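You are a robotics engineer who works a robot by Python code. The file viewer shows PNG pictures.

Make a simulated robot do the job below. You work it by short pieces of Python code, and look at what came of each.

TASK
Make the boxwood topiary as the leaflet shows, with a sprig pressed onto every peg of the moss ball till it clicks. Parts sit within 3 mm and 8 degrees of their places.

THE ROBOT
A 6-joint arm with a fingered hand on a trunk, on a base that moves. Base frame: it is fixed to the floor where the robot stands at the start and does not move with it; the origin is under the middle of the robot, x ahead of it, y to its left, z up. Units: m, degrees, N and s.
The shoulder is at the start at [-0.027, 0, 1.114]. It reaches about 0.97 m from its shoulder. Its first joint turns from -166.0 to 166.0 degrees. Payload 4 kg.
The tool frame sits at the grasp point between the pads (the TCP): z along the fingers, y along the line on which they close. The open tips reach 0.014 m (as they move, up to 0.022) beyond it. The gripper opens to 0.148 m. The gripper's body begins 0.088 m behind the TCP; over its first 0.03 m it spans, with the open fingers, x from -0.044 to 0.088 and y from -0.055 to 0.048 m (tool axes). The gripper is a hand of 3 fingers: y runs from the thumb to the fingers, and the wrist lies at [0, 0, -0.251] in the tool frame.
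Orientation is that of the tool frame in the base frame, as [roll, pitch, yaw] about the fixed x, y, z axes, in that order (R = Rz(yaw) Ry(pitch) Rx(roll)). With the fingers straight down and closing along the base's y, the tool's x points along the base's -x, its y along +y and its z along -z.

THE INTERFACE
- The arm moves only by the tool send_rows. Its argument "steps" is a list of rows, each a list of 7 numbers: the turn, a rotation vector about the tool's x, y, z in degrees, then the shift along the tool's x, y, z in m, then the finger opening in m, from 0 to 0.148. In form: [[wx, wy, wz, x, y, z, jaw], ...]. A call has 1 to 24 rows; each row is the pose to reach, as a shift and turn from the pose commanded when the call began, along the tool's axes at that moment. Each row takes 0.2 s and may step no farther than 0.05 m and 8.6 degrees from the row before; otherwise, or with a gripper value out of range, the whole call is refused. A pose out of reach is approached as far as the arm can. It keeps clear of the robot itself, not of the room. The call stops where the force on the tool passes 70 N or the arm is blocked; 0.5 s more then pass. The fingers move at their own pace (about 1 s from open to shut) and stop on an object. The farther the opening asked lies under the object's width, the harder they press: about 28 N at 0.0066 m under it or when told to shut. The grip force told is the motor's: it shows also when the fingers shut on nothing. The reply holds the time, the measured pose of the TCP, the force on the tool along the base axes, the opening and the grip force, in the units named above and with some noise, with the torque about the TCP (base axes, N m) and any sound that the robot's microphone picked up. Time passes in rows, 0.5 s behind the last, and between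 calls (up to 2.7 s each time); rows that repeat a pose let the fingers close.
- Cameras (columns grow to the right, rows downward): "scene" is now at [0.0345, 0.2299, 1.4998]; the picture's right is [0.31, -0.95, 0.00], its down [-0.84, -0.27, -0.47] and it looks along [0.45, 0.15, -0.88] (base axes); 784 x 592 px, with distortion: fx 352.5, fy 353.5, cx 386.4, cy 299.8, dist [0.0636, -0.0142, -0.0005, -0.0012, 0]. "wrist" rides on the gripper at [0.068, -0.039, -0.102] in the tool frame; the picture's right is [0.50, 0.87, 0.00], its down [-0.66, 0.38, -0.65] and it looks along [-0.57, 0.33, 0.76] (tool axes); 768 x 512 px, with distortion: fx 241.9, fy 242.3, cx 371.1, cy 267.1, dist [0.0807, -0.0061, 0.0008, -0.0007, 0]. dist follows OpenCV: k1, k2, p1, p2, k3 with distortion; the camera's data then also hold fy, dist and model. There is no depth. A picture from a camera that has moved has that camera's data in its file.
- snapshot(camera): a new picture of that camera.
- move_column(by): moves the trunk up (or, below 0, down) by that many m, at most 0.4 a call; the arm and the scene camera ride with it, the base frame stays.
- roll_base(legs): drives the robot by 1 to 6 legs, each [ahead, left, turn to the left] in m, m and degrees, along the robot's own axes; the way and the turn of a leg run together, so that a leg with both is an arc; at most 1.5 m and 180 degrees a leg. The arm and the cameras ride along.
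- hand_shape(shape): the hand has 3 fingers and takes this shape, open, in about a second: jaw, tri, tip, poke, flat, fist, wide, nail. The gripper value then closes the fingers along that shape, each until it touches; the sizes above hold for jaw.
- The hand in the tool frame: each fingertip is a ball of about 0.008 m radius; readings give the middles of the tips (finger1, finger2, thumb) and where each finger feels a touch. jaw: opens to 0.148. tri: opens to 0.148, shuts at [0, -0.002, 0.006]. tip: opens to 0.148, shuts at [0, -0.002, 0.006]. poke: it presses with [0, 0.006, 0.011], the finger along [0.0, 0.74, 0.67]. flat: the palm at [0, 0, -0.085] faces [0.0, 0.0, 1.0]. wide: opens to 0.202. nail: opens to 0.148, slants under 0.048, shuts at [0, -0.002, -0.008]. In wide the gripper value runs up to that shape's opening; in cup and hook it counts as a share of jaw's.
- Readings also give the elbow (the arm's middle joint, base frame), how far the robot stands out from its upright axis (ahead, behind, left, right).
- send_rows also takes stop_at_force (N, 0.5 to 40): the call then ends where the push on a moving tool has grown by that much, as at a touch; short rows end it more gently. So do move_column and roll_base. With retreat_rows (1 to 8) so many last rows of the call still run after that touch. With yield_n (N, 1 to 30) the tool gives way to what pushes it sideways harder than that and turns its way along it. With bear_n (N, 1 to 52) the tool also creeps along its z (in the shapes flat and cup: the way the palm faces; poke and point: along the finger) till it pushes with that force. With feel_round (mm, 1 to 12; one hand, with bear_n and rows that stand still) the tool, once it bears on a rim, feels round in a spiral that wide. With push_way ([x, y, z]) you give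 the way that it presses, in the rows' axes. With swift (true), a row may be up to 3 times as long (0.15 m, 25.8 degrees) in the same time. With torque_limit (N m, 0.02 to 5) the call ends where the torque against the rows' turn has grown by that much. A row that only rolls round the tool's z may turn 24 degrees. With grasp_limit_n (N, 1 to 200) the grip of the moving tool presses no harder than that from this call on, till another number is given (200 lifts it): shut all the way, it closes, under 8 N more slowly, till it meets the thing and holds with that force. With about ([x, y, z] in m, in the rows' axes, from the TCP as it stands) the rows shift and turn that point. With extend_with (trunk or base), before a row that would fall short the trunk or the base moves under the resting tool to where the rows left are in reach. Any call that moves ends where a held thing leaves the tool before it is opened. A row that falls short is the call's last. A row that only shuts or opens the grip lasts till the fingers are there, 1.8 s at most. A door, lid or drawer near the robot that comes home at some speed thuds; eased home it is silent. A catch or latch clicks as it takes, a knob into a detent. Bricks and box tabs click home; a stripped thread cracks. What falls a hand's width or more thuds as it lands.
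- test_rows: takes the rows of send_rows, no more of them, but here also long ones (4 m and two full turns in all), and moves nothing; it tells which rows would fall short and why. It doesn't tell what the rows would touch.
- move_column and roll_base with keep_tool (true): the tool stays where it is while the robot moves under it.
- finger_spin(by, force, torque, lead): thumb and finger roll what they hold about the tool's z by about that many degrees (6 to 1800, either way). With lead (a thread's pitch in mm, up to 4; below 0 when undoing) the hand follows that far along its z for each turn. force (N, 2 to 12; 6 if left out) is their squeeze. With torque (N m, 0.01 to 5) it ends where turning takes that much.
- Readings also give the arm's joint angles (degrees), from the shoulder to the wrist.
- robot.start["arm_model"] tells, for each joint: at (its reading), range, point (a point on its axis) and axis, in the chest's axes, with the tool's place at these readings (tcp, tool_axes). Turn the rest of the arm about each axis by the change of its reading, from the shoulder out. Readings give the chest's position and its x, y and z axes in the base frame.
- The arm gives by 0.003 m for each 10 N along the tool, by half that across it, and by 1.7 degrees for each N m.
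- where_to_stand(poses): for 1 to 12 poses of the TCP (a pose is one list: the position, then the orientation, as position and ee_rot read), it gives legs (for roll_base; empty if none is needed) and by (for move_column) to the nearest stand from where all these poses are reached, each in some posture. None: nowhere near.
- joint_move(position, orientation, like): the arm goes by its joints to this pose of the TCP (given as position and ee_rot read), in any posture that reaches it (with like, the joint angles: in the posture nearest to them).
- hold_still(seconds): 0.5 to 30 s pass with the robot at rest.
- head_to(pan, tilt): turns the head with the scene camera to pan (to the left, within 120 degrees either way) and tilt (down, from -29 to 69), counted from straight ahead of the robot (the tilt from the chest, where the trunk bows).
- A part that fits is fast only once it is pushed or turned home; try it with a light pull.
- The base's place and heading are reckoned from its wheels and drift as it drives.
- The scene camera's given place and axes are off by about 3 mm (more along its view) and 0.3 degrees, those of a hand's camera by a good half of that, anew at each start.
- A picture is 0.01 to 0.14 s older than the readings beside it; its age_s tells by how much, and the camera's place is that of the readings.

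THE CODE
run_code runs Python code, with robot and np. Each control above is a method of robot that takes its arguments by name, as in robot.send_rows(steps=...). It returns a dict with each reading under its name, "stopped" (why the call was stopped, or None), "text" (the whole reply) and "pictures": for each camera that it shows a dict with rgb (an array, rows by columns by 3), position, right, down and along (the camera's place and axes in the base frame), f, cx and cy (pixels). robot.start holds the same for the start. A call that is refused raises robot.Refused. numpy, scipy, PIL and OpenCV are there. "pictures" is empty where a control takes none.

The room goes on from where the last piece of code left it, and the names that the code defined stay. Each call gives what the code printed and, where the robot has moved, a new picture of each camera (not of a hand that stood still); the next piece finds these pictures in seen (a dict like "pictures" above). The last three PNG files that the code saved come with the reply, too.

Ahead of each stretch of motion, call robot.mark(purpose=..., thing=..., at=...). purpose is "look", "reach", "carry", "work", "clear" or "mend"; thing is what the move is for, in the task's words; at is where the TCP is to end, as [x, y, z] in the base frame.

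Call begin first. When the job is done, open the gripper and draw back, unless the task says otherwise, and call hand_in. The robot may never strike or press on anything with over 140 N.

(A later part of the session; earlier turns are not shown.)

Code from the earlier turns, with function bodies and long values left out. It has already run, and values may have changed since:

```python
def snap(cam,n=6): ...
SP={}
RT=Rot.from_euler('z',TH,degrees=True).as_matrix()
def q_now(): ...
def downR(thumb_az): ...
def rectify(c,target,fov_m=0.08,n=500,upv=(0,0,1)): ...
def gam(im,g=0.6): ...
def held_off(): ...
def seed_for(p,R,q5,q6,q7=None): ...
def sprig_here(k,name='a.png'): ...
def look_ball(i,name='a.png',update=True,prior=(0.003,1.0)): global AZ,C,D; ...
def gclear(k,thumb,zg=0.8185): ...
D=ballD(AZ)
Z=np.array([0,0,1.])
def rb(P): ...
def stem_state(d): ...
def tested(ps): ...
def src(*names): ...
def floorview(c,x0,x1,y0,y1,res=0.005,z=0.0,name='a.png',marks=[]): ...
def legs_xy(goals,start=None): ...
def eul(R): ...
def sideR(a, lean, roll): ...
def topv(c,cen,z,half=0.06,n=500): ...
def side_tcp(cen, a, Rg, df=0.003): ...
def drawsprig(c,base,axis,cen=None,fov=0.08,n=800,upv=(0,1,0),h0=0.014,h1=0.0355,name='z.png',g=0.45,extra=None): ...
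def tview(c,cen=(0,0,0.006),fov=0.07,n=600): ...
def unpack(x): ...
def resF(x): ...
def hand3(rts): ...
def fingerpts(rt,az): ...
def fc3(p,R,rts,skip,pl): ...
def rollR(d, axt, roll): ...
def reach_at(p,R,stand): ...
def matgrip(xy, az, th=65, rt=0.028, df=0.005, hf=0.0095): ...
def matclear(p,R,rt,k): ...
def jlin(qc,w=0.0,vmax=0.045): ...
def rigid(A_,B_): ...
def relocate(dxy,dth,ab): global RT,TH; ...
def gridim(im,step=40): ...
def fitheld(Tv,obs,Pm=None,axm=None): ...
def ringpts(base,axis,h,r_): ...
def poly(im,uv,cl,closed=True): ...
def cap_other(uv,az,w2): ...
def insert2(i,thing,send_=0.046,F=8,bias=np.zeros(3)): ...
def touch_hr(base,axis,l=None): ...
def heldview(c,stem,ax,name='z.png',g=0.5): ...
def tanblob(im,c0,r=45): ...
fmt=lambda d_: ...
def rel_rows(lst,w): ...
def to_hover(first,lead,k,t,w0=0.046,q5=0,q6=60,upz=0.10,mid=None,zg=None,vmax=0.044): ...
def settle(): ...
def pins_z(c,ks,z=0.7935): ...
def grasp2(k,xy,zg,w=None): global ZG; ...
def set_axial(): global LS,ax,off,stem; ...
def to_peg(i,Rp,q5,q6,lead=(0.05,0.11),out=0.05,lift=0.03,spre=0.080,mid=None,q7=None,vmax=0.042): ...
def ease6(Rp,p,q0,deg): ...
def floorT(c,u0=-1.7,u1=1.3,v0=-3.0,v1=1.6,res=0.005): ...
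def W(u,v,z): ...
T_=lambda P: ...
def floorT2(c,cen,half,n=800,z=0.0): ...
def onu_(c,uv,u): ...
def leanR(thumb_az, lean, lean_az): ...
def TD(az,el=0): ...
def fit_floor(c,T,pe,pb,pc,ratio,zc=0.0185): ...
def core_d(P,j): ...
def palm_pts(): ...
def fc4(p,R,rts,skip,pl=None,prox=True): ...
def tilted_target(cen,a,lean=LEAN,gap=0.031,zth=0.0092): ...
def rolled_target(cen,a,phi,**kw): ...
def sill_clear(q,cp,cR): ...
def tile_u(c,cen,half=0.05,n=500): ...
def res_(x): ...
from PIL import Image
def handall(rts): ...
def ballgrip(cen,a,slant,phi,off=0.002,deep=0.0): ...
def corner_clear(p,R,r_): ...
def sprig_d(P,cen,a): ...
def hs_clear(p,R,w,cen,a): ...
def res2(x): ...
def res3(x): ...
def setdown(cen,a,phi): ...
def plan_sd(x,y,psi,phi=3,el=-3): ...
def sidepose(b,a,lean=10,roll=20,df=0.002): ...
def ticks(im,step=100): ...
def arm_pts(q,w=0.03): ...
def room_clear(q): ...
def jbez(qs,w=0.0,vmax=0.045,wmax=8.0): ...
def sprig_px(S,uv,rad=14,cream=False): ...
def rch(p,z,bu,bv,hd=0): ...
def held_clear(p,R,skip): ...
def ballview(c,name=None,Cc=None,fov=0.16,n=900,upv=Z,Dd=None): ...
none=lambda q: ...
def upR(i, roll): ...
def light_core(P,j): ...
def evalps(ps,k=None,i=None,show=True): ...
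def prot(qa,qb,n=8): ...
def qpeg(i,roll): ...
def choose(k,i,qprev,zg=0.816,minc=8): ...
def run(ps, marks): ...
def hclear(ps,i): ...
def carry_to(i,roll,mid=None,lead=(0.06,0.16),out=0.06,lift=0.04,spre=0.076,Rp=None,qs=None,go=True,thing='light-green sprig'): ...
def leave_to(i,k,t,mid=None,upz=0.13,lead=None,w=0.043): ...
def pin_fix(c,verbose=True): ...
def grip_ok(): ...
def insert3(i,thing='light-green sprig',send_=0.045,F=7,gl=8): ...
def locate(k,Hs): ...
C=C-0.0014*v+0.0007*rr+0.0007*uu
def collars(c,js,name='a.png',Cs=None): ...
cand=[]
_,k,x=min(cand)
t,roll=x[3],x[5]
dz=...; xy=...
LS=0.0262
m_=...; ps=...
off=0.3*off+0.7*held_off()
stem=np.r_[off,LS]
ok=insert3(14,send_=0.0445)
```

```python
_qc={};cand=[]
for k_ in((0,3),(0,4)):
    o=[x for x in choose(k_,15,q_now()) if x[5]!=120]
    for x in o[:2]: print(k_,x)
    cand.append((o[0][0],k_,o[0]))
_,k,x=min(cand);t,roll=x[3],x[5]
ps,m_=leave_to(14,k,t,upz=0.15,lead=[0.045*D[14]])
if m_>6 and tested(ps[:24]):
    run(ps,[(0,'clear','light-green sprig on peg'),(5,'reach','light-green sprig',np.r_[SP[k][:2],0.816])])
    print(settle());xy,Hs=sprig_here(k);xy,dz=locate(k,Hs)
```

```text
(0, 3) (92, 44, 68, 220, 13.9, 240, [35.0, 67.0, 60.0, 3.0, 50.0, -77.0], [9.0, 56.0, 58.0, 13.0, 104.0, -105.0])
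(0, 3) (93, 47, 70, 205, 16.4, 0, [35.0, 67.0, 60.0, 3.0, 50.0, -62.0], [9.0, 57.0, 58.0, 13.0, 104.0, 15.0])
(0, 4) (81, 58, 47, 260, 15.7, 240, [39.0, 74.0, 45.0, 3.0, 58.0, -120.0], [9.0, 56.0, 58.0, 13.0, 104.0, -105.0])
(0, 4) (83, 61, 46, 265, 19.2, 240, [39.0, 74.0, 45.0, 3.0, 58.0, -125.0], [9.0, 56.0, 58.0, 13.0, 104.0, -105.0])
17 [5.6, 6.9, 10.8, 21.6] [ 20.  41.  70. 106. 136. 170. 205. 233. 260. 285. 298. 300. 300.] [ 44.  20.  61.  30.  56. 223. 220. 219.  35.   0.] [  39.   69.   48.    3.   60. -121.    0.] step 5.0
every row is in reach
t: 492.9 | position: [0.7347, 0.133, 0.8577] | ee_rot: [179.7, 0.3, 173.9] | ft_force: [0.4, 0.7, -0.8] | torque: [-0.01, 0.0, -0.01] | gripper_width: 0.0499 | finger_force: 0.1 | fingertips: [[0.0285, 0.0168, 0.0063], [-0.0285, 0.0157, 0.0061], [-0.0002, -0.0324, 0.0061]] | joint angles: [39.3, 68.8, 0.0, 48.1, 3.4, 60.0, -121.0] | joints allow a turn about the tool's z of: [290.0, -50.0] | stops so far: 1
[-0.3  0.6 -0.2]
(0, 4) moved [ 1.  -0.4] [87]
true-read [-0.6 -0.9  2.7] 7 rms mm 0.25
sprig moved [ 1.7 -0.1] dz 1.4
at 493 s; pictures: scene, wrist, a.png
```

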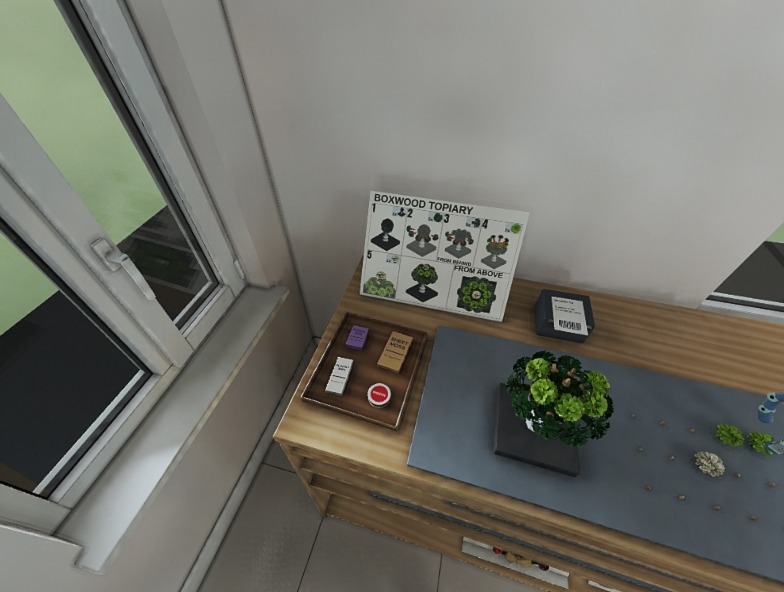

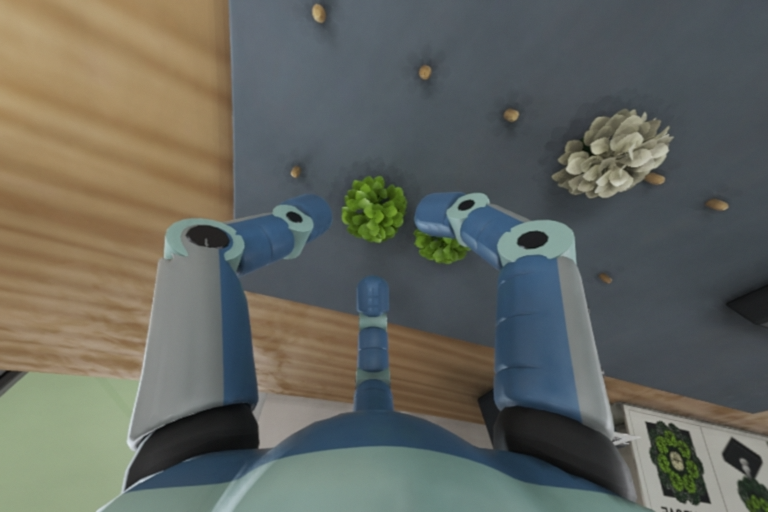

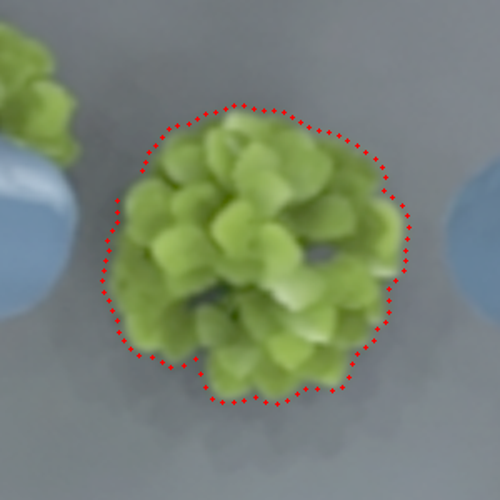

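```python
grasp2(k,xy,0.8158-0.5*dz);set_axial();LS=0.0262;stem=np.r_[off,LS];touch_hr(np.r_[xy,0.7889],Z);print(stem,grip_ok())
if grip_ok():
    ps,m_=carry_to(15,roll,mid=None,lead=(0.07,0.2),out=0.025,lift=0.03,spre=0.074)
    rows,Q=evalps(ps,None,15,show=False)
    if m_>8 and rows[:,5].min()>40 and rows[:,8].min()>2 and tested(ps[:24]):
        run(ps,[(0,'carry','light-green sprig to its peg')]);print(settle(),held_off())
        Cold=C.copy();Hc=look_ball(15,prior=(0.002,0.4));collars(Hc,[6,15,17,11],name='b.png',Cs=Cold)
```

```text
t: 495.2 | position: [0.7356, 0.1351, 0.816] | ee_rot: [179.9, -0.2, 173.9] | ft_force: [0.3, 0.2, 0.2] | torque: [0.02, -0.01, -0.04] | gripper_width: 0.0327 | finger_force: 6.0 | fingertips: [[0.0199, 0.0106, 0.0058], [-0.0212, 0.0118, 0.0047], [0.0006, -0.023, 0.0053]] | touch: [[0.0149, 0.0082, 0.0061], [-0.016, 0.0103, 0.0049], [-0.0002, -0.0167, 0.0055]] | joint angles: [38.9, 74.0, 0.0, 44.5, 2.9, 58.6, -120.4] | joints allow a turn about the tool's z of: [290.0, -50.0] | stops so far: 1
off [-0.001   0.0005] (array([-0.001 ,  0.0002]), np.float64(0.023297692834191856)) (array([-0.0011,  0.0009]), np.float64(0.017609461354117825)) settle [ 1.6 -0.  -0.3]
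   touch h,r 21.1 17.9  tip h,r 21.4 23.4
   touch h,r 22.2 18.3  tip h,r 22.3 23.5
   touch h,r 21.6 16.6  tip h,r 21.8 22.9
[-0.001   0.0005  0.0262] True
17 hand [ 38.  19.  44.  26.  43. 181. 175. 206.   7.   0.] held [355. 351. 347. 336. 310. 279. 246. 212. 178. 144. 110.  78.  50.  26.  23.  18.  18.] 18.0 [   9.   57.   55.   13.  106. -104.    0.] step 5.0
every row is in reach
t: 498.8 | position: [0.6845, 0.5361, 1.016] | ee_rot: [154.5, -36.9, -164.1] | ft_force: [0.8, -0.9, -0.1] | torque: [0.0, -0.01, -0.03] | gripper_width: 0.0327 | finger_force: 6.0 | fingertips: [[0.0199, 0.0106, 0.0058], [-0.0212, 0.0118, 0.0047], [0.0002, -0.0231, 0.0047]] | touch: [[0.0136, 0.0081, 0.0059], [-0.0159, 0.0102, 0.0054], [0.0, -0.0166, 0.0048]] | joint angles: [9.3, 57.1, 0.0, 55.3, 12.8, 105.8, -104.2] | joints allow a turn about the tool's z of: [270.0, -60.0] | stops so far: 1
[ 0.6  0.5 -0.3] [-0.0013  0.0003]
ball [ 0.6221  0.5632  0.9449 93.3749] rms 0.35 {15: 0, 16: 0, 17: 36}
ball [ 0.6223  0.5629  0.945  93.3749] rms 0.33 {15: 0, 16: 0, 17: 36}
dC [1.3 0.4 0.8] dAZ 0.0
at 499 s; pictures: scene, wrist, a.png, b.png
```

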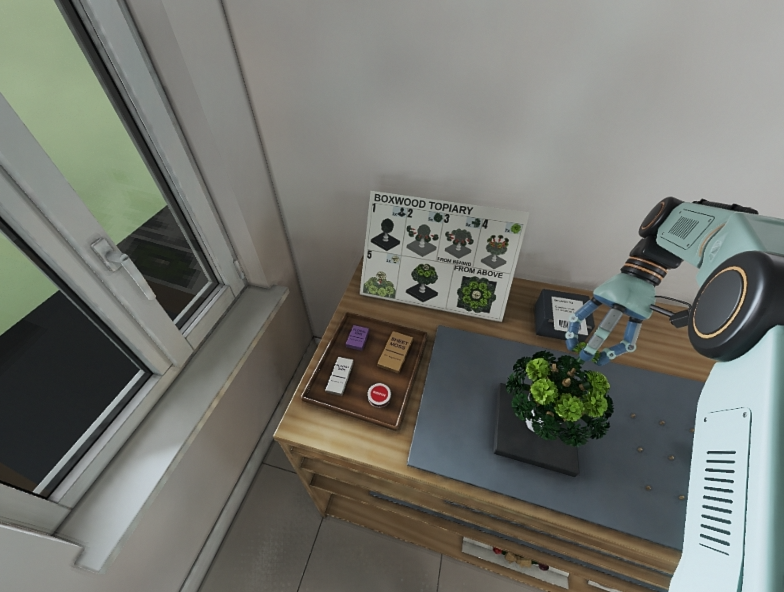

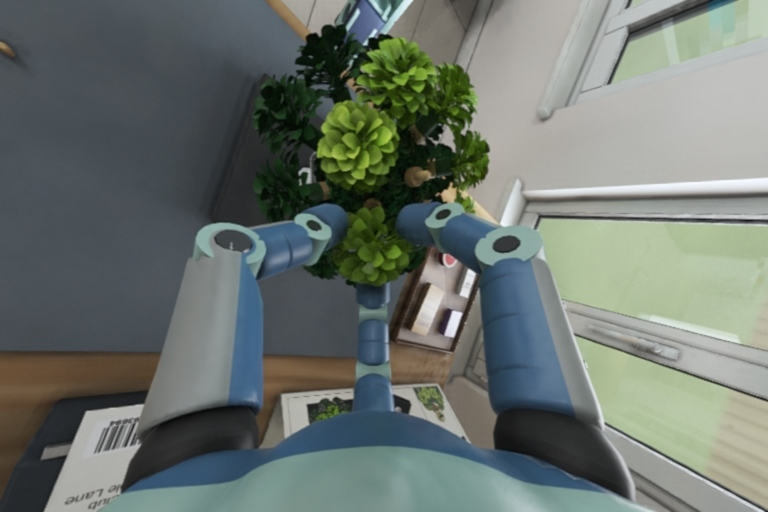

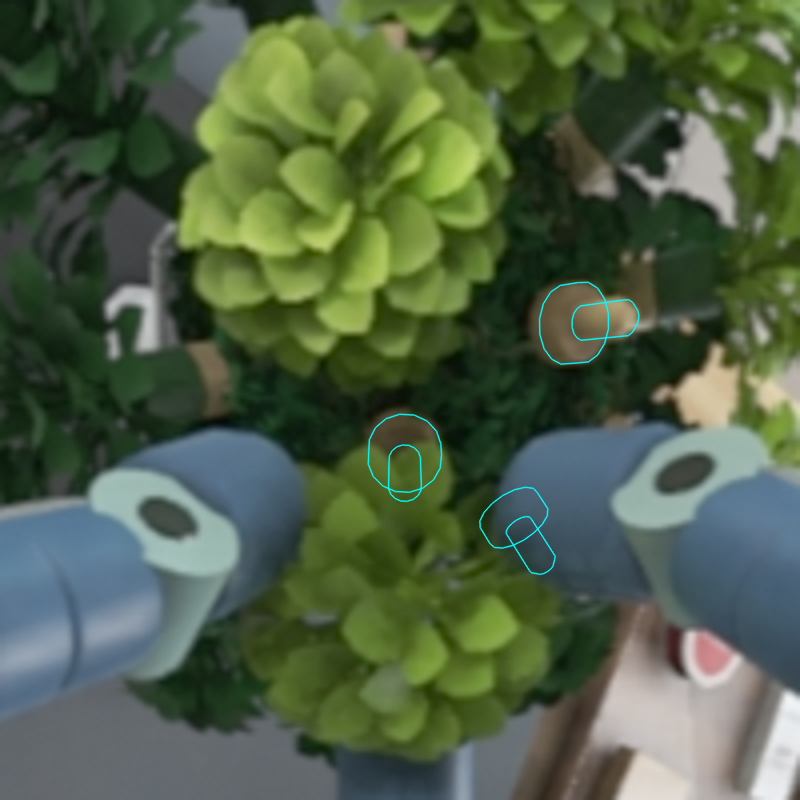

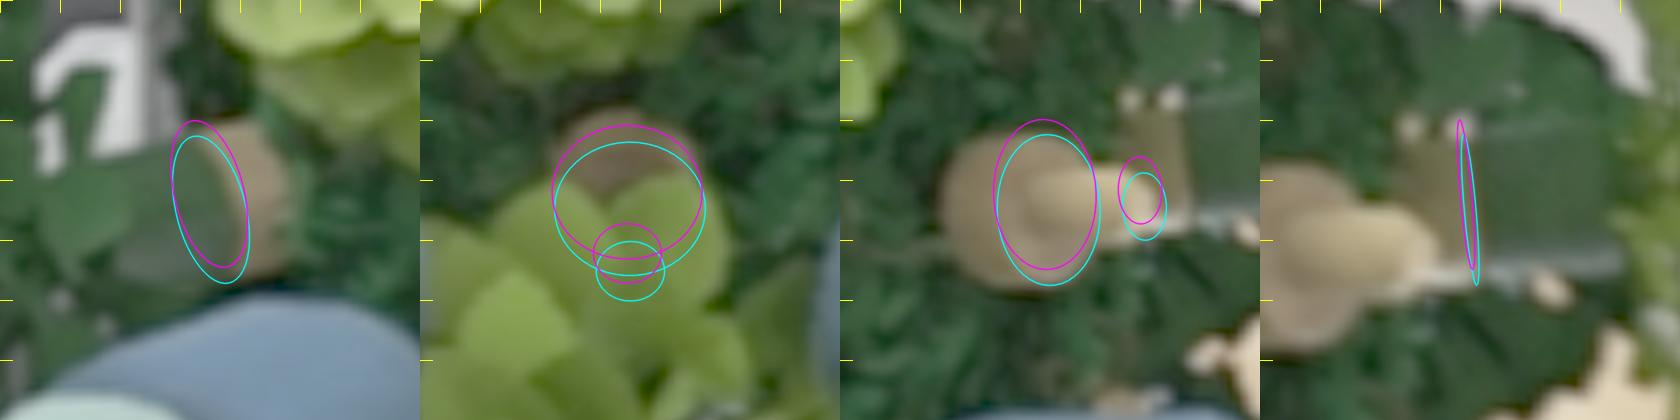

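```python
C=C-0.0004*Hc['down']
off=0.3*off+0.7*held_off();stem=np.r_[off,LS];print(stem_state(D[15]))
ok=insert3(15,send_=0.0445);print(ok)
```

```text
(72.2, array([-0.6, -0.2,  0. ]), 0.2)
t: 502.2 | position: [0.6692, 0.5421, 0.9987] | ee_rot: [154.4, -36.7, -164.1] | ft_force: [1.4, -0.5, 2.1] | torque: [0.01, 0.03, 0.02] | gripper_width: 0.0318 | finger_force: 8.0 | fingertips: [[0.0199, 0.0106, 0.0058], [-0.0208, 0.0115, 0.0052], [0.0, -0.0217, 0.0057]] | touch: [[0.0139, 0.0085, 0.0059], [-0.0177, 0.01, 0.0051], [-0.0005, -0.017, 0.0057]] | joint angles: [8.8, 55.3, 0.0, 62.0, 12.9, 100.8, -104.9] | joints allow a turn about the tool's z of: [270.0, -60.0] | heard: snap | stops so far: 1 | stopped in row 15: the force on the tool changed by as much as was asked; the commanded pose now lies on the row's line, as far along as the tool got
stem (48.3, array([-0.7, -0.5,  0. ]), 0.4) axial 2.5 side (world) [-0.2  0.2  0.3]
True
at 502 s; pictures: scene, wrist
```

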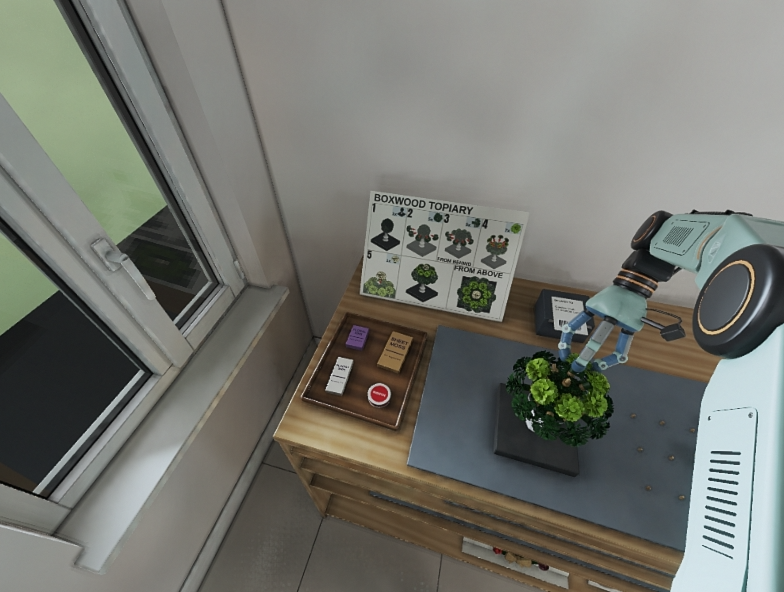

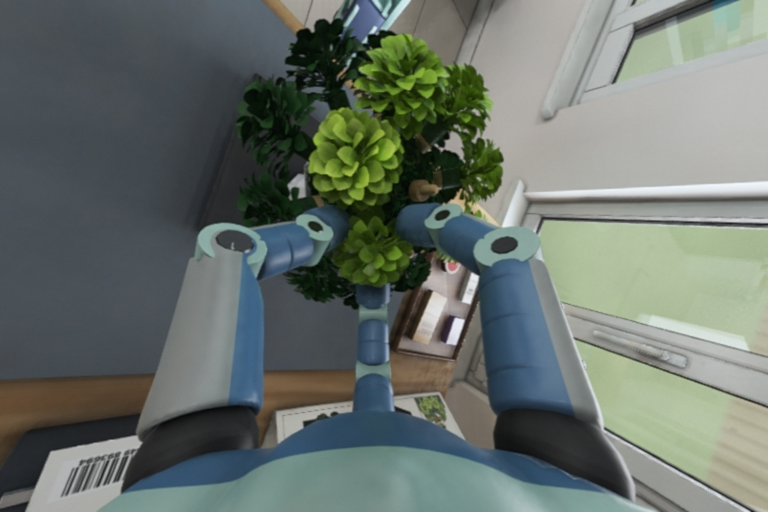

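```python
_qc={};k=(0,3)
o=[x for x in choose(k,16,q_now()) if x[5]!=120]
for x in o[:3]+[x for x in o if x[5]!=o[0][5]][:2]: print(x)
t,roll=o[0][3],o[0][5]
ps,m_=leave_to(15,k,t,upz=0.17,lead=[0.028*D[15]+0.015*Z],mid=C+0.16*Z+RT@[0.09,-0.16,0])
rows,Q=evalps(ps[4:],k,None,show=False)
if m_>9 and rows[:,8].min()>1 and tested(ps[:24]):
    run(ps,[(0,'clear','light-green sprig on peg'),(5,'reach','light-green sprig',np.r_[SP[k][:2],0.816])])
    print(settle());xy,Hs=sprig_here(k);xy,dz=locate(k,Hs)
```

```text
(82, 49, 58, 290, 25.2, 240, [35.0, 67.0, 60.0, 3.0, 50.0, -147.0], [-9.0, 57.0, 57.0, -12.0, 105.0, -135.0])
(82, 51, 55, 295, 29.0, 240, [35.0, 67.0, 60.0, 3.0, 50.0, -152.0], [-9.0, 57.0, 57.0, -12.0, 105.0, -135.0])
(82, 53, 53, 300, 33.1, 240, [35.0, 67.0, 60.0, 3.0, 50.0, -157.0], [-9.0, 57.0, 57.0, -12.0, 105.0, -135.0])
(93, 58, 59, 235, 22.7, 0, [35.0, 67.0, 60.0, 3.0, 50.0, -92.0], [-9.0, 57.0, 57.0, -12.0, 105.0, -15.0])
(93, 55, 62, 240, 19.6, 0, [35.0, 67.0, 60.0, 3.0, 50.0, -97.0], [-9.0, 57.0, 57.0, -12.0, 105.0, -15.0])
18 [5.9, 7.4, 11.3, 21.6] [ 20.  42.  68.  93. 122. 152. 176. 201. 223. 238. 250. 256. 255. 255.] [ 44.  20.  61.  47.  56. 187. 187. 219.   7.   0.] [  35.   62.   62.    3.   53. -147.    0.] step 6.0
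every row is in reach
t: 507.0 | position: [0.733, 0.1875, 0.8608] | ee_rot: [-180.0, 0.0, -156.2] | ft_force: [-0.2, -0.3, 0.7] | torque: [-0.02, 0.01, 0.01] | gripper_width: 0.0475 | finger_force: 0.1 | fingertips: [[0.0282, 0.0154, 0.0059], [-0.0287, 0.0164, 0.0065], [0.0003, -0.0334, 0.005]] | joint angles: [35.4, 62.5, 0.0, 61.2, 2.9, 53.2, -147.0] | joints allow a turn about the tool's z of: [320.0, -20.0] | stops so far: 1
[ 0.9 -0.6 -0.3]
(0, 3) moved [1.3 0.8] [90]
true-read [-0.3 -0.6 -0.6] 10 rms mm 0.33
sprig moved [ 0.7 -0. ] dz -1.9
at 507 s; pictures: scene, wrist, a.png
```

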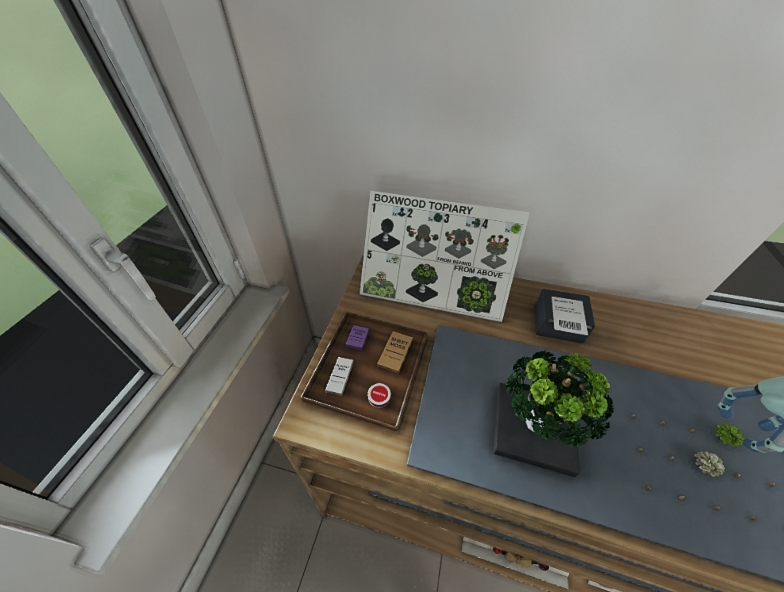

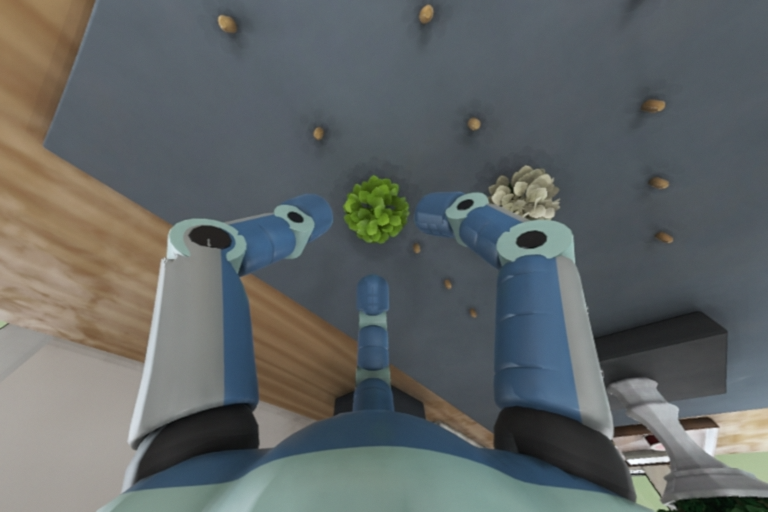

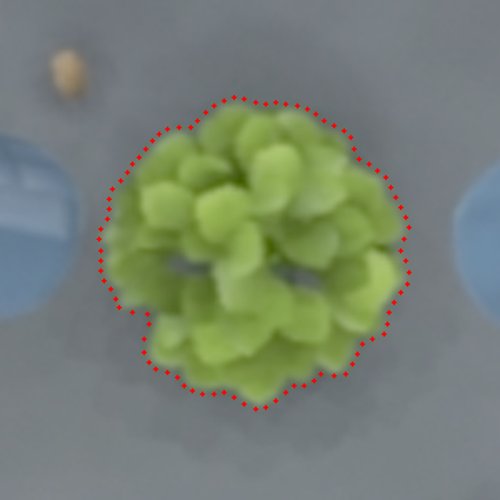

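```python
grasp2(k,xy,0.8158-0.8*dz);set_axial();LS=0.0262;stem=np.r_[off,LS];touch_hr(np.r_[xy,0.7889],Z);print(stem,grip_ok())
if grip_ok():
    ps,m_=carry_to(16,roll,mid=C+0.24*Z+RT@[0.06,-0.10,0],lead=(0.07,0.2),out=0.022,lift=0.03,spre=0.074)
    rows,Q=evalps(ps,None,16,show=False)
    if m_>8 and rows[:,5].min()>40 and rows[:,8].min()>2 and tested(ps[:24]):
        run(ps,[(0,'carry','light-green sprig to its peg')]);print(settle(),held_off())
        Cold=C.copy();Hc=look_ball(16,prior=(0.002,0.4));collars(Hc,[7,16,17,12],name='b.png',Cs=Cold)
```

```text
t: 509.3 | position: [0.7324, 0.1893, 0.8156] | ee_rot: [-180.0, 0.0, -156.2] | ft_force: [0.8, 1.1, 0.8] | torque: [0.01, -0.01, 0.03] | gripper_width: 0.0307 | finger_force: 4.6 | fingertips: [[0.0215, 0.0121, 0.0063], [-0.0203, 0.0123, 0.0054], [0.0006, -0.0228, 0.0065]] | touch: [[0.0161, 0.0078, 0.0059], [-0.015, 0.0094, 0.0066], [-0.0011, -0.017, 0.0053]] | joint angles: [35.1, 66.9, 0.0, 59.7, 3.0, 50.2, -146.9] | joints allow a turn about the tool's z of: [320.0, -20.0] | stops so far: 1
off [0.0004 0.0008] (array([0.0005, 0.0009]), np.float64(0.02374034684305787)) (array([0.0001, 0.0005]), np.float64(0.01755227363461119)) settle [2.5 1.2 0.6]
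   touch h,r 20.8 18.1  tip h,r 20.4 24.7
   touch h,r 20.1 16.4  tip h,r 21.3 22.5
   touch h,r 21.4 18.3  tip h,r 20.2 24.1
[0.0004 0.0008 0.0262] True
19 hand [ 38.  20.  44.  49.  42. 180. 173. 205.   6.   0.] held [305. 301. 297. 286. 266. 242. 218. 193. 169. 146. 119.  93.  69.  48.  28.  20.  23.  18.  18.] 56.0 [  -9.   58.   53.  -12.  107. -135.    0.] step 5.0
every row is in reach
t: 513.4 | position: [0.6825, 0.5979, 1.0163] | ee_rot: [154.3, -37.0, -112.0] | ft_force: [-0.4, -0.2, 0.3] | torque: [-0.05, 0.01, 0.03] | gripper_width: 0.032 | finger_force: 4.2 | fingertips: [[0.0206, 0.0125, 0.0058], [-0.0209, 0.011, 0.0069], [0.0, -0.0231, 0.0053]] | touch: [[0.0159, 0.0084, 0.0063], [-0.0148, 0.0096, 0.0053], [-0.0001, -0.0171, 0.0049]] | joint angles: [-9.1, 57.8, 0.0, 54.0, -12.3, 106.8, -135.1] | joints allow a turn about the tool's z of: [300.0, -30.0] | stops so far: 1
[ 1.3  0.9 -1.2] [0.0002 0.0005]
ball [ 0.6235  0.5635  0.9449 93.3809] rms 0.41 {16: 1, 17: 44}
ball [ 0.6237  0.5634  0.945  93.3946] rms 0.35 {16: 1, 17: 43}
dC [1.7 0.6 0. ] dAZ 0.02
at 513 s; pictures: scene, wrist, a.png, b.png
```

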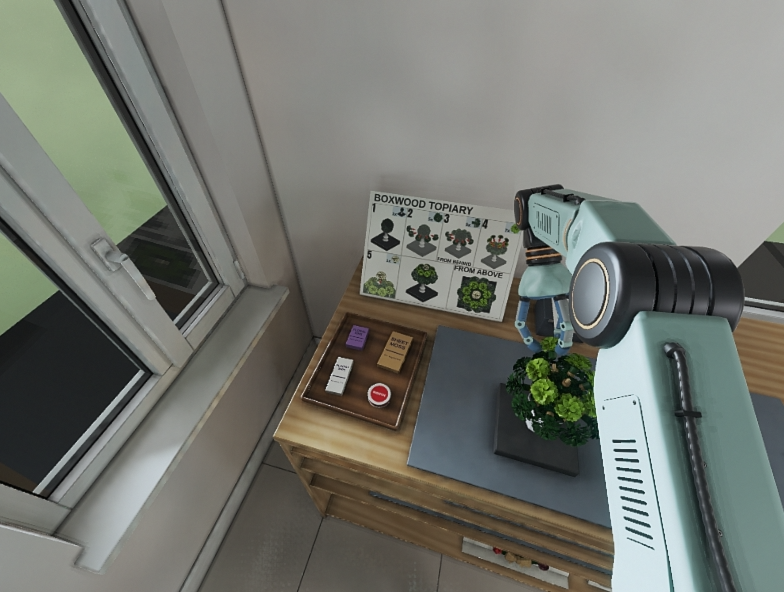

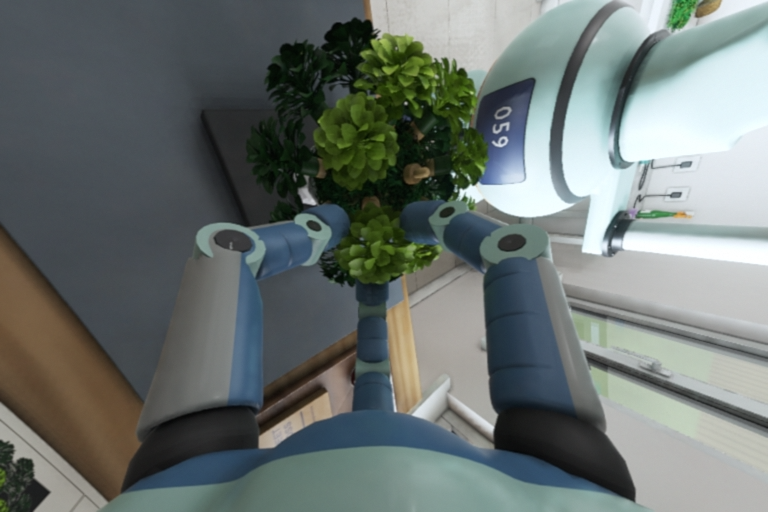

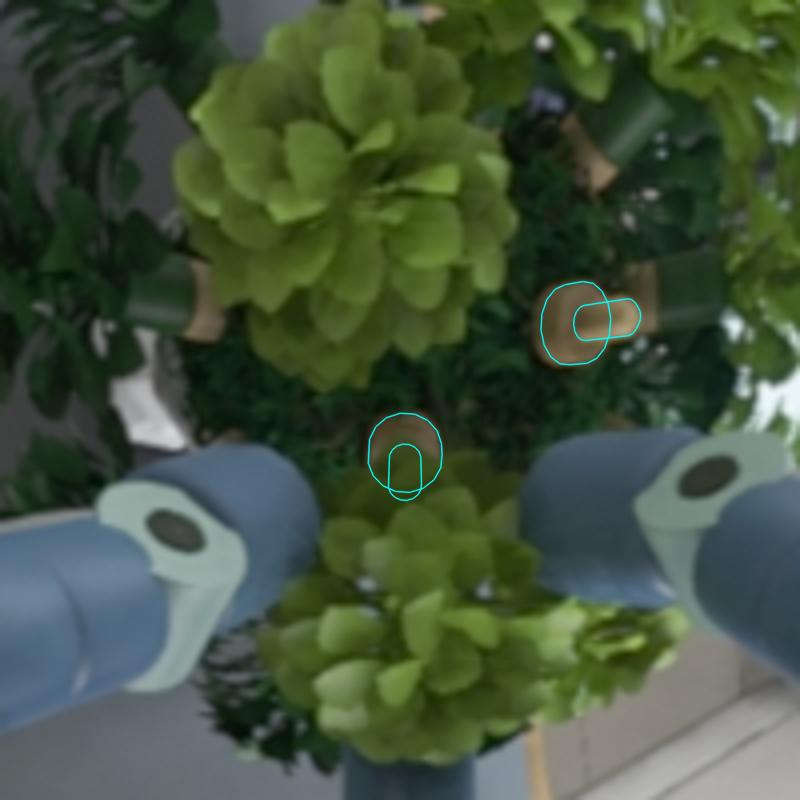

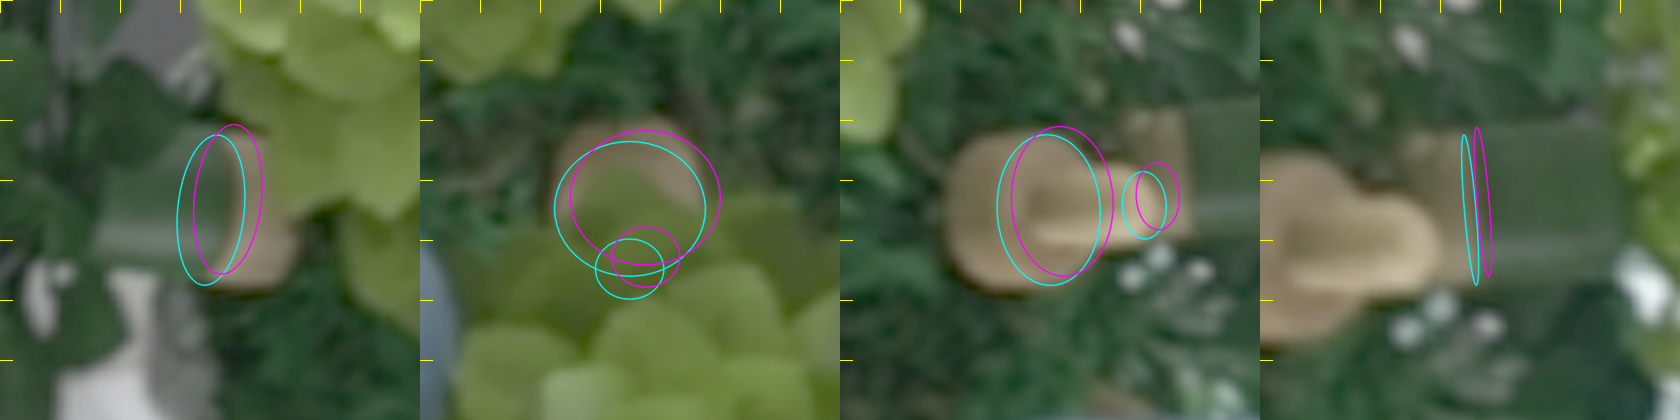

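```python
off=0.3*off+0.7*held_off();stem=np.r_[off,LS];print(stem_state(D[16]))
ok=insert3(16,send_=0.0445);print(ok)
```

```text
(72.4, array([-0.1,  2.1, -0. ]), 0.2)
t: 517.0 | position: [0.6682, 0.5879, 0.9974] | ee_rot: [154.2, -36.8, -112.0] | ft_force: [1.4, 2.4, 0.7] | torque: [-0.03, -0.03, 0.05] | gripper_width: 0.0323 | finger_force: 8.3 | fingertips: [[0.0193, 0.0123, 0.0049], [-0.0193, 0.0115, 0.006], [0.0005, -0.0211, 0.0047]] | touch: [[0.0162, 0.0088, 0.0058], [-0.016, 0.0091, 0.0061], [0.0006, -0.0167, 0.0058]] | joint angles: [-8.5, 56.2, 0.0, 60.4, -12.4, 101.8, -134.5] | joints allow a turn about the tool's z of: [300.0, -30.0] | heard: snap | stops so far: 1 | stopped in row 15: the force on the tool changed by as much as was asked; the commanded pose now lies on the row's line, as far along as the tool got
stem (46.8, array([ 0.2,  0.3, -0. ]), 0.1) axial 2.2 side (world) [ 0.1  1.7 -0.9]
True
at 517 s; pictures: scene, wrist
```

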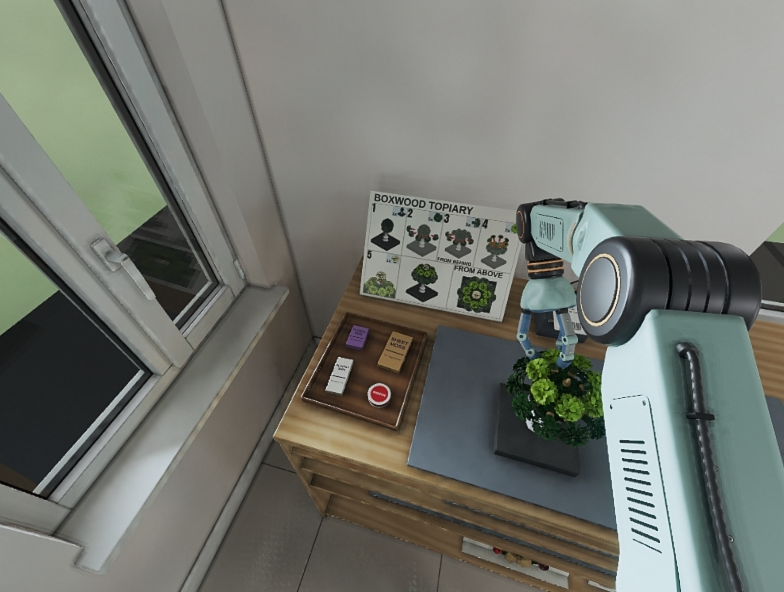

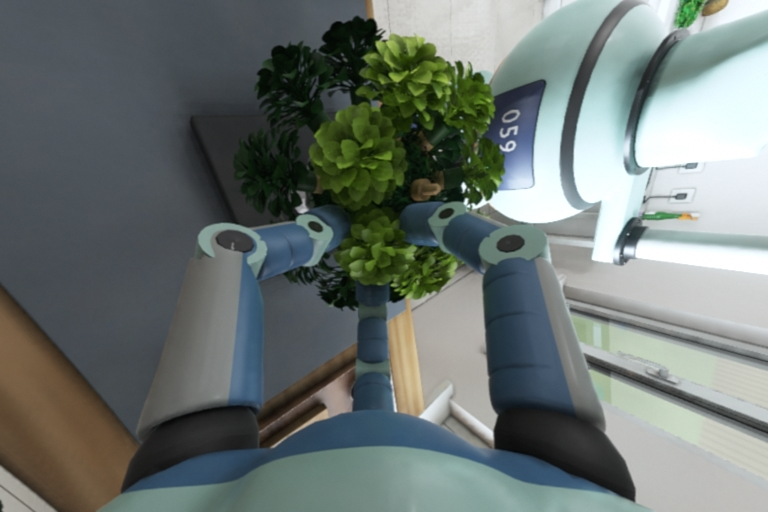

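```python
k=(1,2)
cl=[(t_,fc4(C+0.0765*Z,downR(t_),[0.0255]*3,17)[1][0],fc4(C+0.0765*Z,downR(t_),[0.0295]*3,17)[1][0]) for t_ in range(230,330,5)];print(cl)
t17=max([c_ for c_ in cl if 240<=c_[0]<=300],key=lambda c_:min(c_[1:]))[0];t=t17;print(t17,gclear(k,t,0.816))
ps,m_=leave_to(16,k,t,upz=0.17,lead=[0.022*D[16]+0.03*Z],mid=C+0.24*Z+RT@[0.06,-0.12,0])
rows,Q=evalps(ps[4:],k,None,show=False)
if m_>9 and rows[:,8].min()>1 and tested(ps[:24]):
    run(ps,[(0,'clear','light-green sprig on peg'),(5,'reach','cream sprig',np.r_[SP[k][:2],0.816])])
    print(settle());xy,Hs=sprig_here(k);xy,dz=locate(k,Hs)
    S=snap('scene',8);ballview(S,'b.png',fov=0.22)
```

```text
[(230, 5.0, 2.1), (235, 5.0, 2.2), (240, 5.3, 2.6), (245, 5.0, 2.1), (250, 5.0, 2.1), (255, 5.2, 2.5), (260, 5.1, 2.3), (265, 4.9, 2.1), (270, 5.1, 2.3), (275, 5.3, 2.5), (280, 5.0, 2.1), (285, 5.0, 2.1), (290, 5.3, 2.5), (295, 5.1, 2.2), (300, 4.9, 2.1), (305, 5.1, 2.3), (310, 5.2, 2.4), (315, 5.0, 2.1), (320, 5.0, 2.2), (325, 5.4, 2.6)]
240 1000.0
21 [6.0, 6.3, 10.2, 20.2] [ 15.  25.  41.  47.  58.  72.  84. 100. 117. 130. 141. 150. 157. 166. 172. 175. 175.] [  39.   15.   56. 1000.   56.  190.  184.  219.    6.    0.] [ 35.  50.  90.   4.  37. -98.   0.] step 6.0
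every row is in reach
t: 522.4 | position: [0.6527, 0.2408, 0.8575] | ee_rot: [-179.9, 0.1, 154.0] | ft_force: [-0.7, -0.6, -0.4] | torque: [-0.01, -0.02, 0.02] | gripper_width: 0.0474 | finger_force: 0.1 | fingertips: [[0.0278, 0.0167, 0.0075], [-0.0278, 0.0159, 0.007], [-0.0003, -0.0326, 0.0066]] | joint angles: [34.9, 49.8, 0.0, 90.2, 3.6, 36.6, -97.7] | joints allow a turn about the tool's z of: [270.0, -70.0] | stops so far: 1
[0.9 1.9 0.9]
(1, 2) moved [-0.1 -0.3] [90]
true-read [ 0.6  0.2 -0.5] 13 rms mm 1.95
sprig moved [-1.  -0.4] dz -1.8
at 522 s; pictures: scene, wrist, a.png, b.png
```

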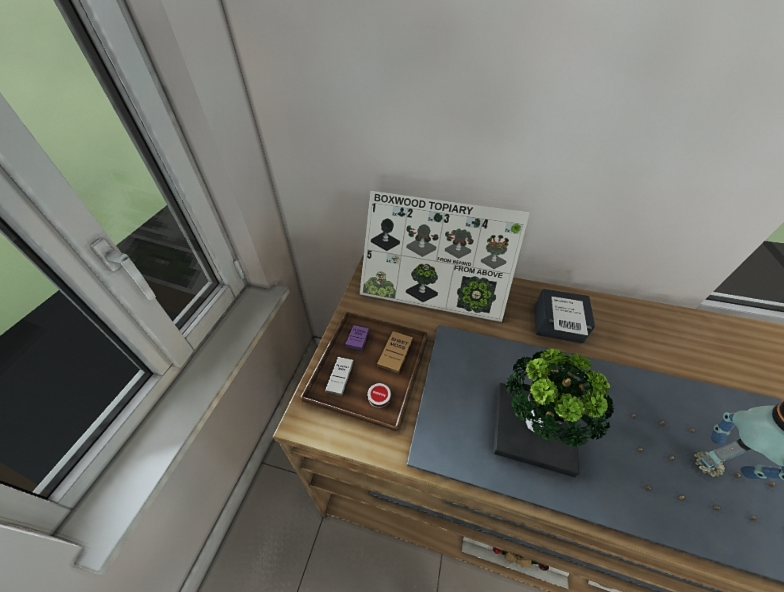

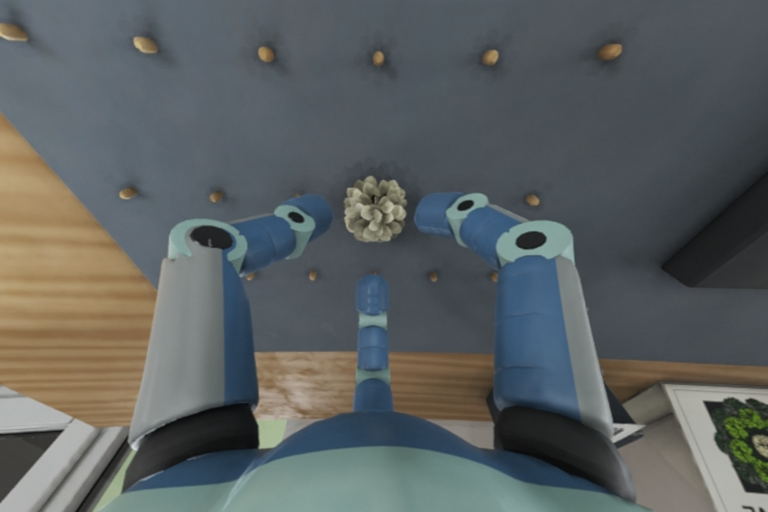

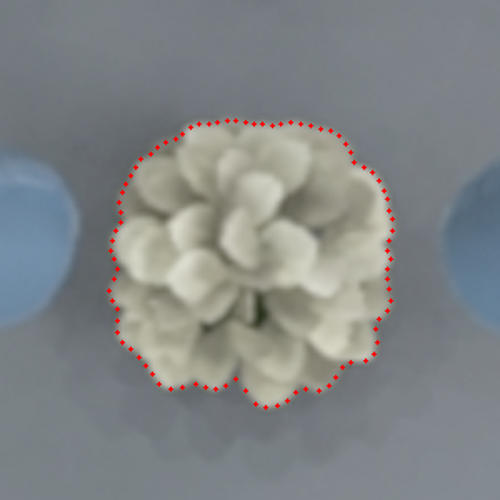

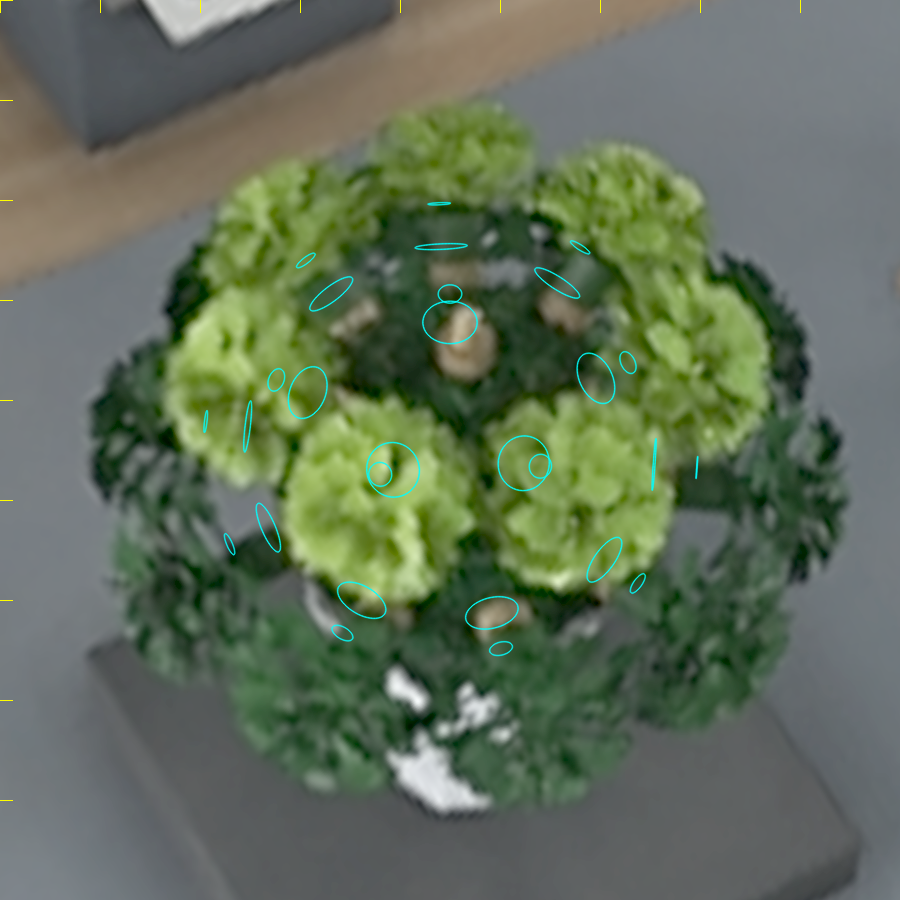

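```python
grasp2(k,xy,0.8158-0.6*dz);set_axial();LS=0.0262;stem=np.r_[off,LS];touch_hr(np.r_[xy,0.7889],Z);print(stem,grip_ok())
C=np.array([0.6215,0.563,0.944]);print(D[17])
if grip_ok():
    Rp=downR(t17);qs=seed_for(C+0.11*Z,Rp,0,60)
    ps,m_=carry_to(17,0,Rp=Rp,qs=qs,mid=None,lead=(0.08,0.27),out=0.04,lift=0.04,spre=0.082)
    if m_>8 and tested(ps[:24]):
        run(ps,[(0,'carry','cream sprig to the top peg')]);print(settle(),held_off())
        Cold=C.copy();Hc=look_ball(17,prior=(0.002,0.4),update=False);collars(Hc,[11,12,17,13,14],name='b.png')
```

```text
t: 524.6 | position: [0.6536, 0.2415, 0.8171] | ee_rot: [-179.9, 0.1, 154.0] | ft_force: [0.4, -0.2, 0.9] | torque: [-0.01, -0.04, -0.03] | gripper_width: 0.0307 | finger_force: 4.6 | fingertips: [[0.0197, 0.0114, 0.0063], [-0.0219, 0.0115, 0.0057], [0.0001, -0.0228, 0.0059]] | touch: [[0.0148, 0.01, 0.0063], [-0.0166, 0.0103, 0.0061], [-0.0015, -0.0165, 0.0057]] | joint angles: [34.7, 54.4, 0.0, 89.1, 3.9, 33.2, -97.9] | joints allow a turn about the tool's z of: [270.0, -70.0] | stops so far: 1
off [-0.0011  0.0009] (array([-0.0011,  0.0006]), np.float64(0.023451085654124952)) (array([-0.001 ,  0.0014]), np.float64(0.017952559250475085)) settle [-0.3  2.2  0.5]
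   touch h,r 21.9 16.9  tip h,r 21.8 21.8
   touch h,r 22.1 20.0  tip h,r 22.5 25.2
   touch h,r 22.5 17.2  tip h,r 22.3 23.3
[-0.0011  0.0009  0.0262] True
[0. 0. 1.]
17 hand [  47.   28.   52. 1000.   43.  250.  207.  206.   35.    0.] held [243. 238. 232. 221. 204. 185. 164. 143. 123. 102.  78.  57.  41.  38.  41.  35.  35.] 1000.0 [ -0.  16. 112.  -0.  48. -60.   0.] step 5.0
every row is in reach
t: 528.3 | position: [0.62, 0.5632, 1.0538] | ee_rot: [179.9, -0.3, 153.9] | ft_force: [0.0, -1.1, -0.4] | torque: [-0.01, 0.04, 0.03] | gripper_width: 0.0301 | finger_force: 3.6 | fingertips: [[0.0199, 0.0118, 0.006], [-0.0219, 0.0115, 0.0057], [-0.0004, -0.0227, 0.0058]] | touch: [[0.0153, 0.0098, 0.0061], [-0.0165, 0.0118, 0.006], [-0.0019, -0.0162, 0.0056]] | joint angles: [0.0, 16.1, 0.0, 111.8, 0.3, 48.3, -60.3] | joints allow a turn about the tool's z of: [230.0, -110.0] | stops so far: 1
[ 1.4 -1.   1.3] [-0.001   0.0013]
ball [ 0.6203  0.5638  0.9438 93.3946] rms 0.43 {17: 13}
ball [ 0.6207  0.5641  0.9444 93.3946] rms 0.12 {17: 9}
dC [-0.8  1.1  0.4] dAZ 0.0
at 528 s; pictures: scene, wrist, a.png
```

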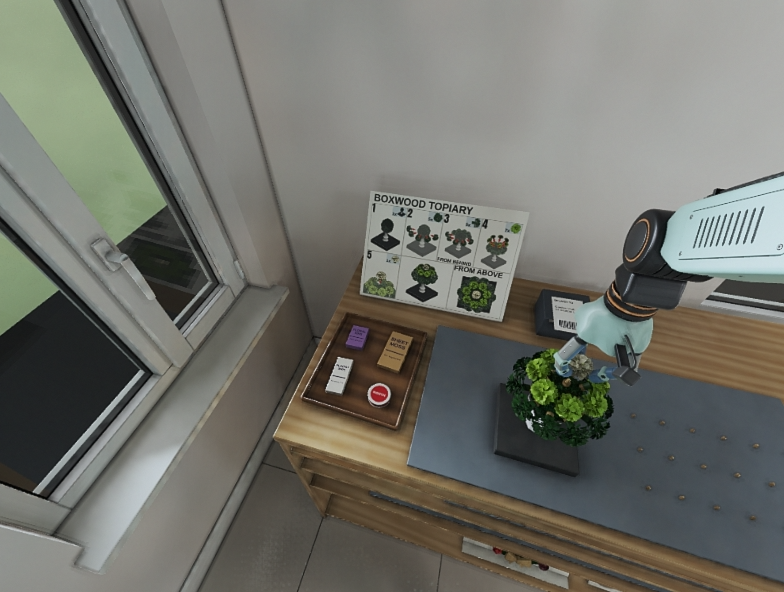

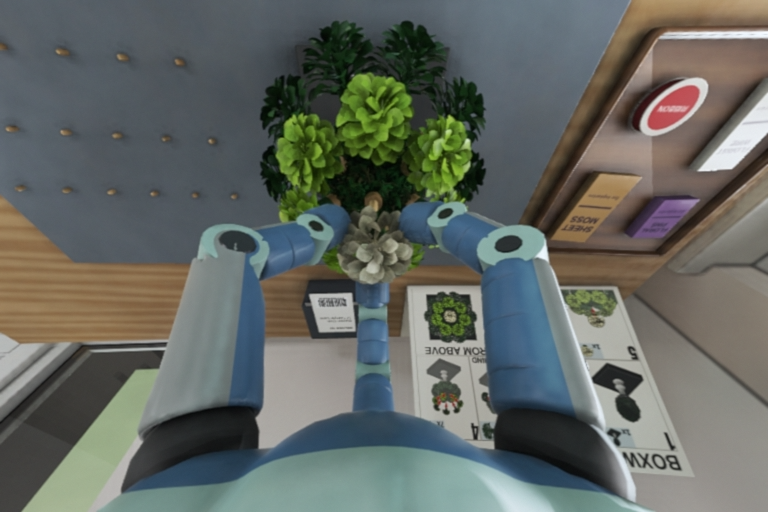

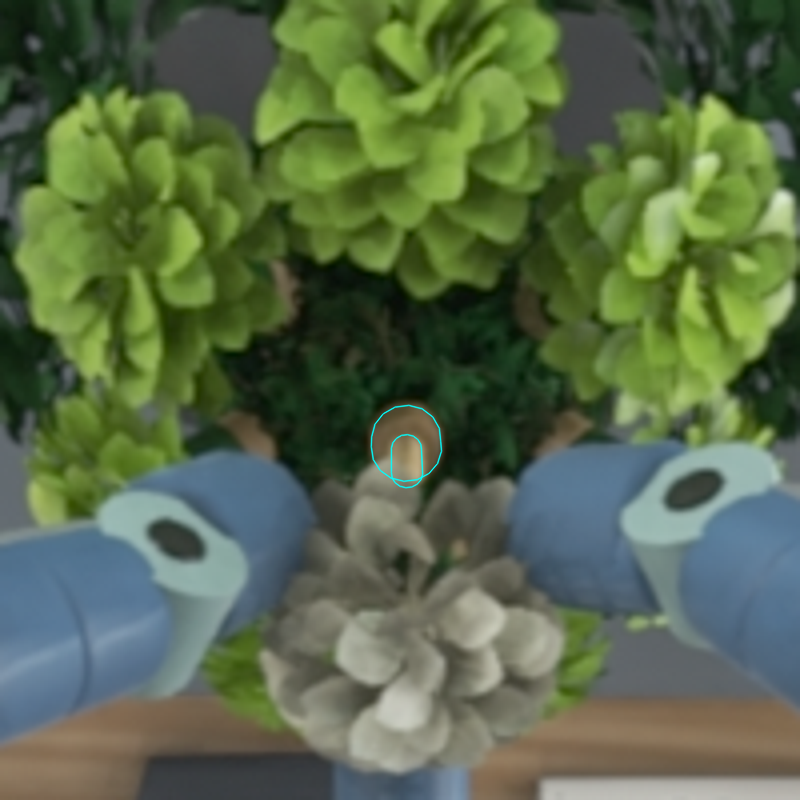

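```python
C=np.array([0.6207,0.5641,0.9444]);ims=[]
for j in(14,17,10):
    im,T,U=rectify(Hc,C+0.050*D[j],0.035,490,upv=-Hc['down']);im=gam(im,0.5).copy()
    for h,r_ in ((0.046,0.0063),(0.05,0.0063))+(((0.0604,0.0027),) if j==17 else ()): poly(im,T(ringpts(C,D[j],h,r_)),(0,255,255))
    ims.append(ticks(im,70))
Image.fromarray(np.hstack(ims)).save('a.png')
```

```text
at 528 s; pictures: a.png
```

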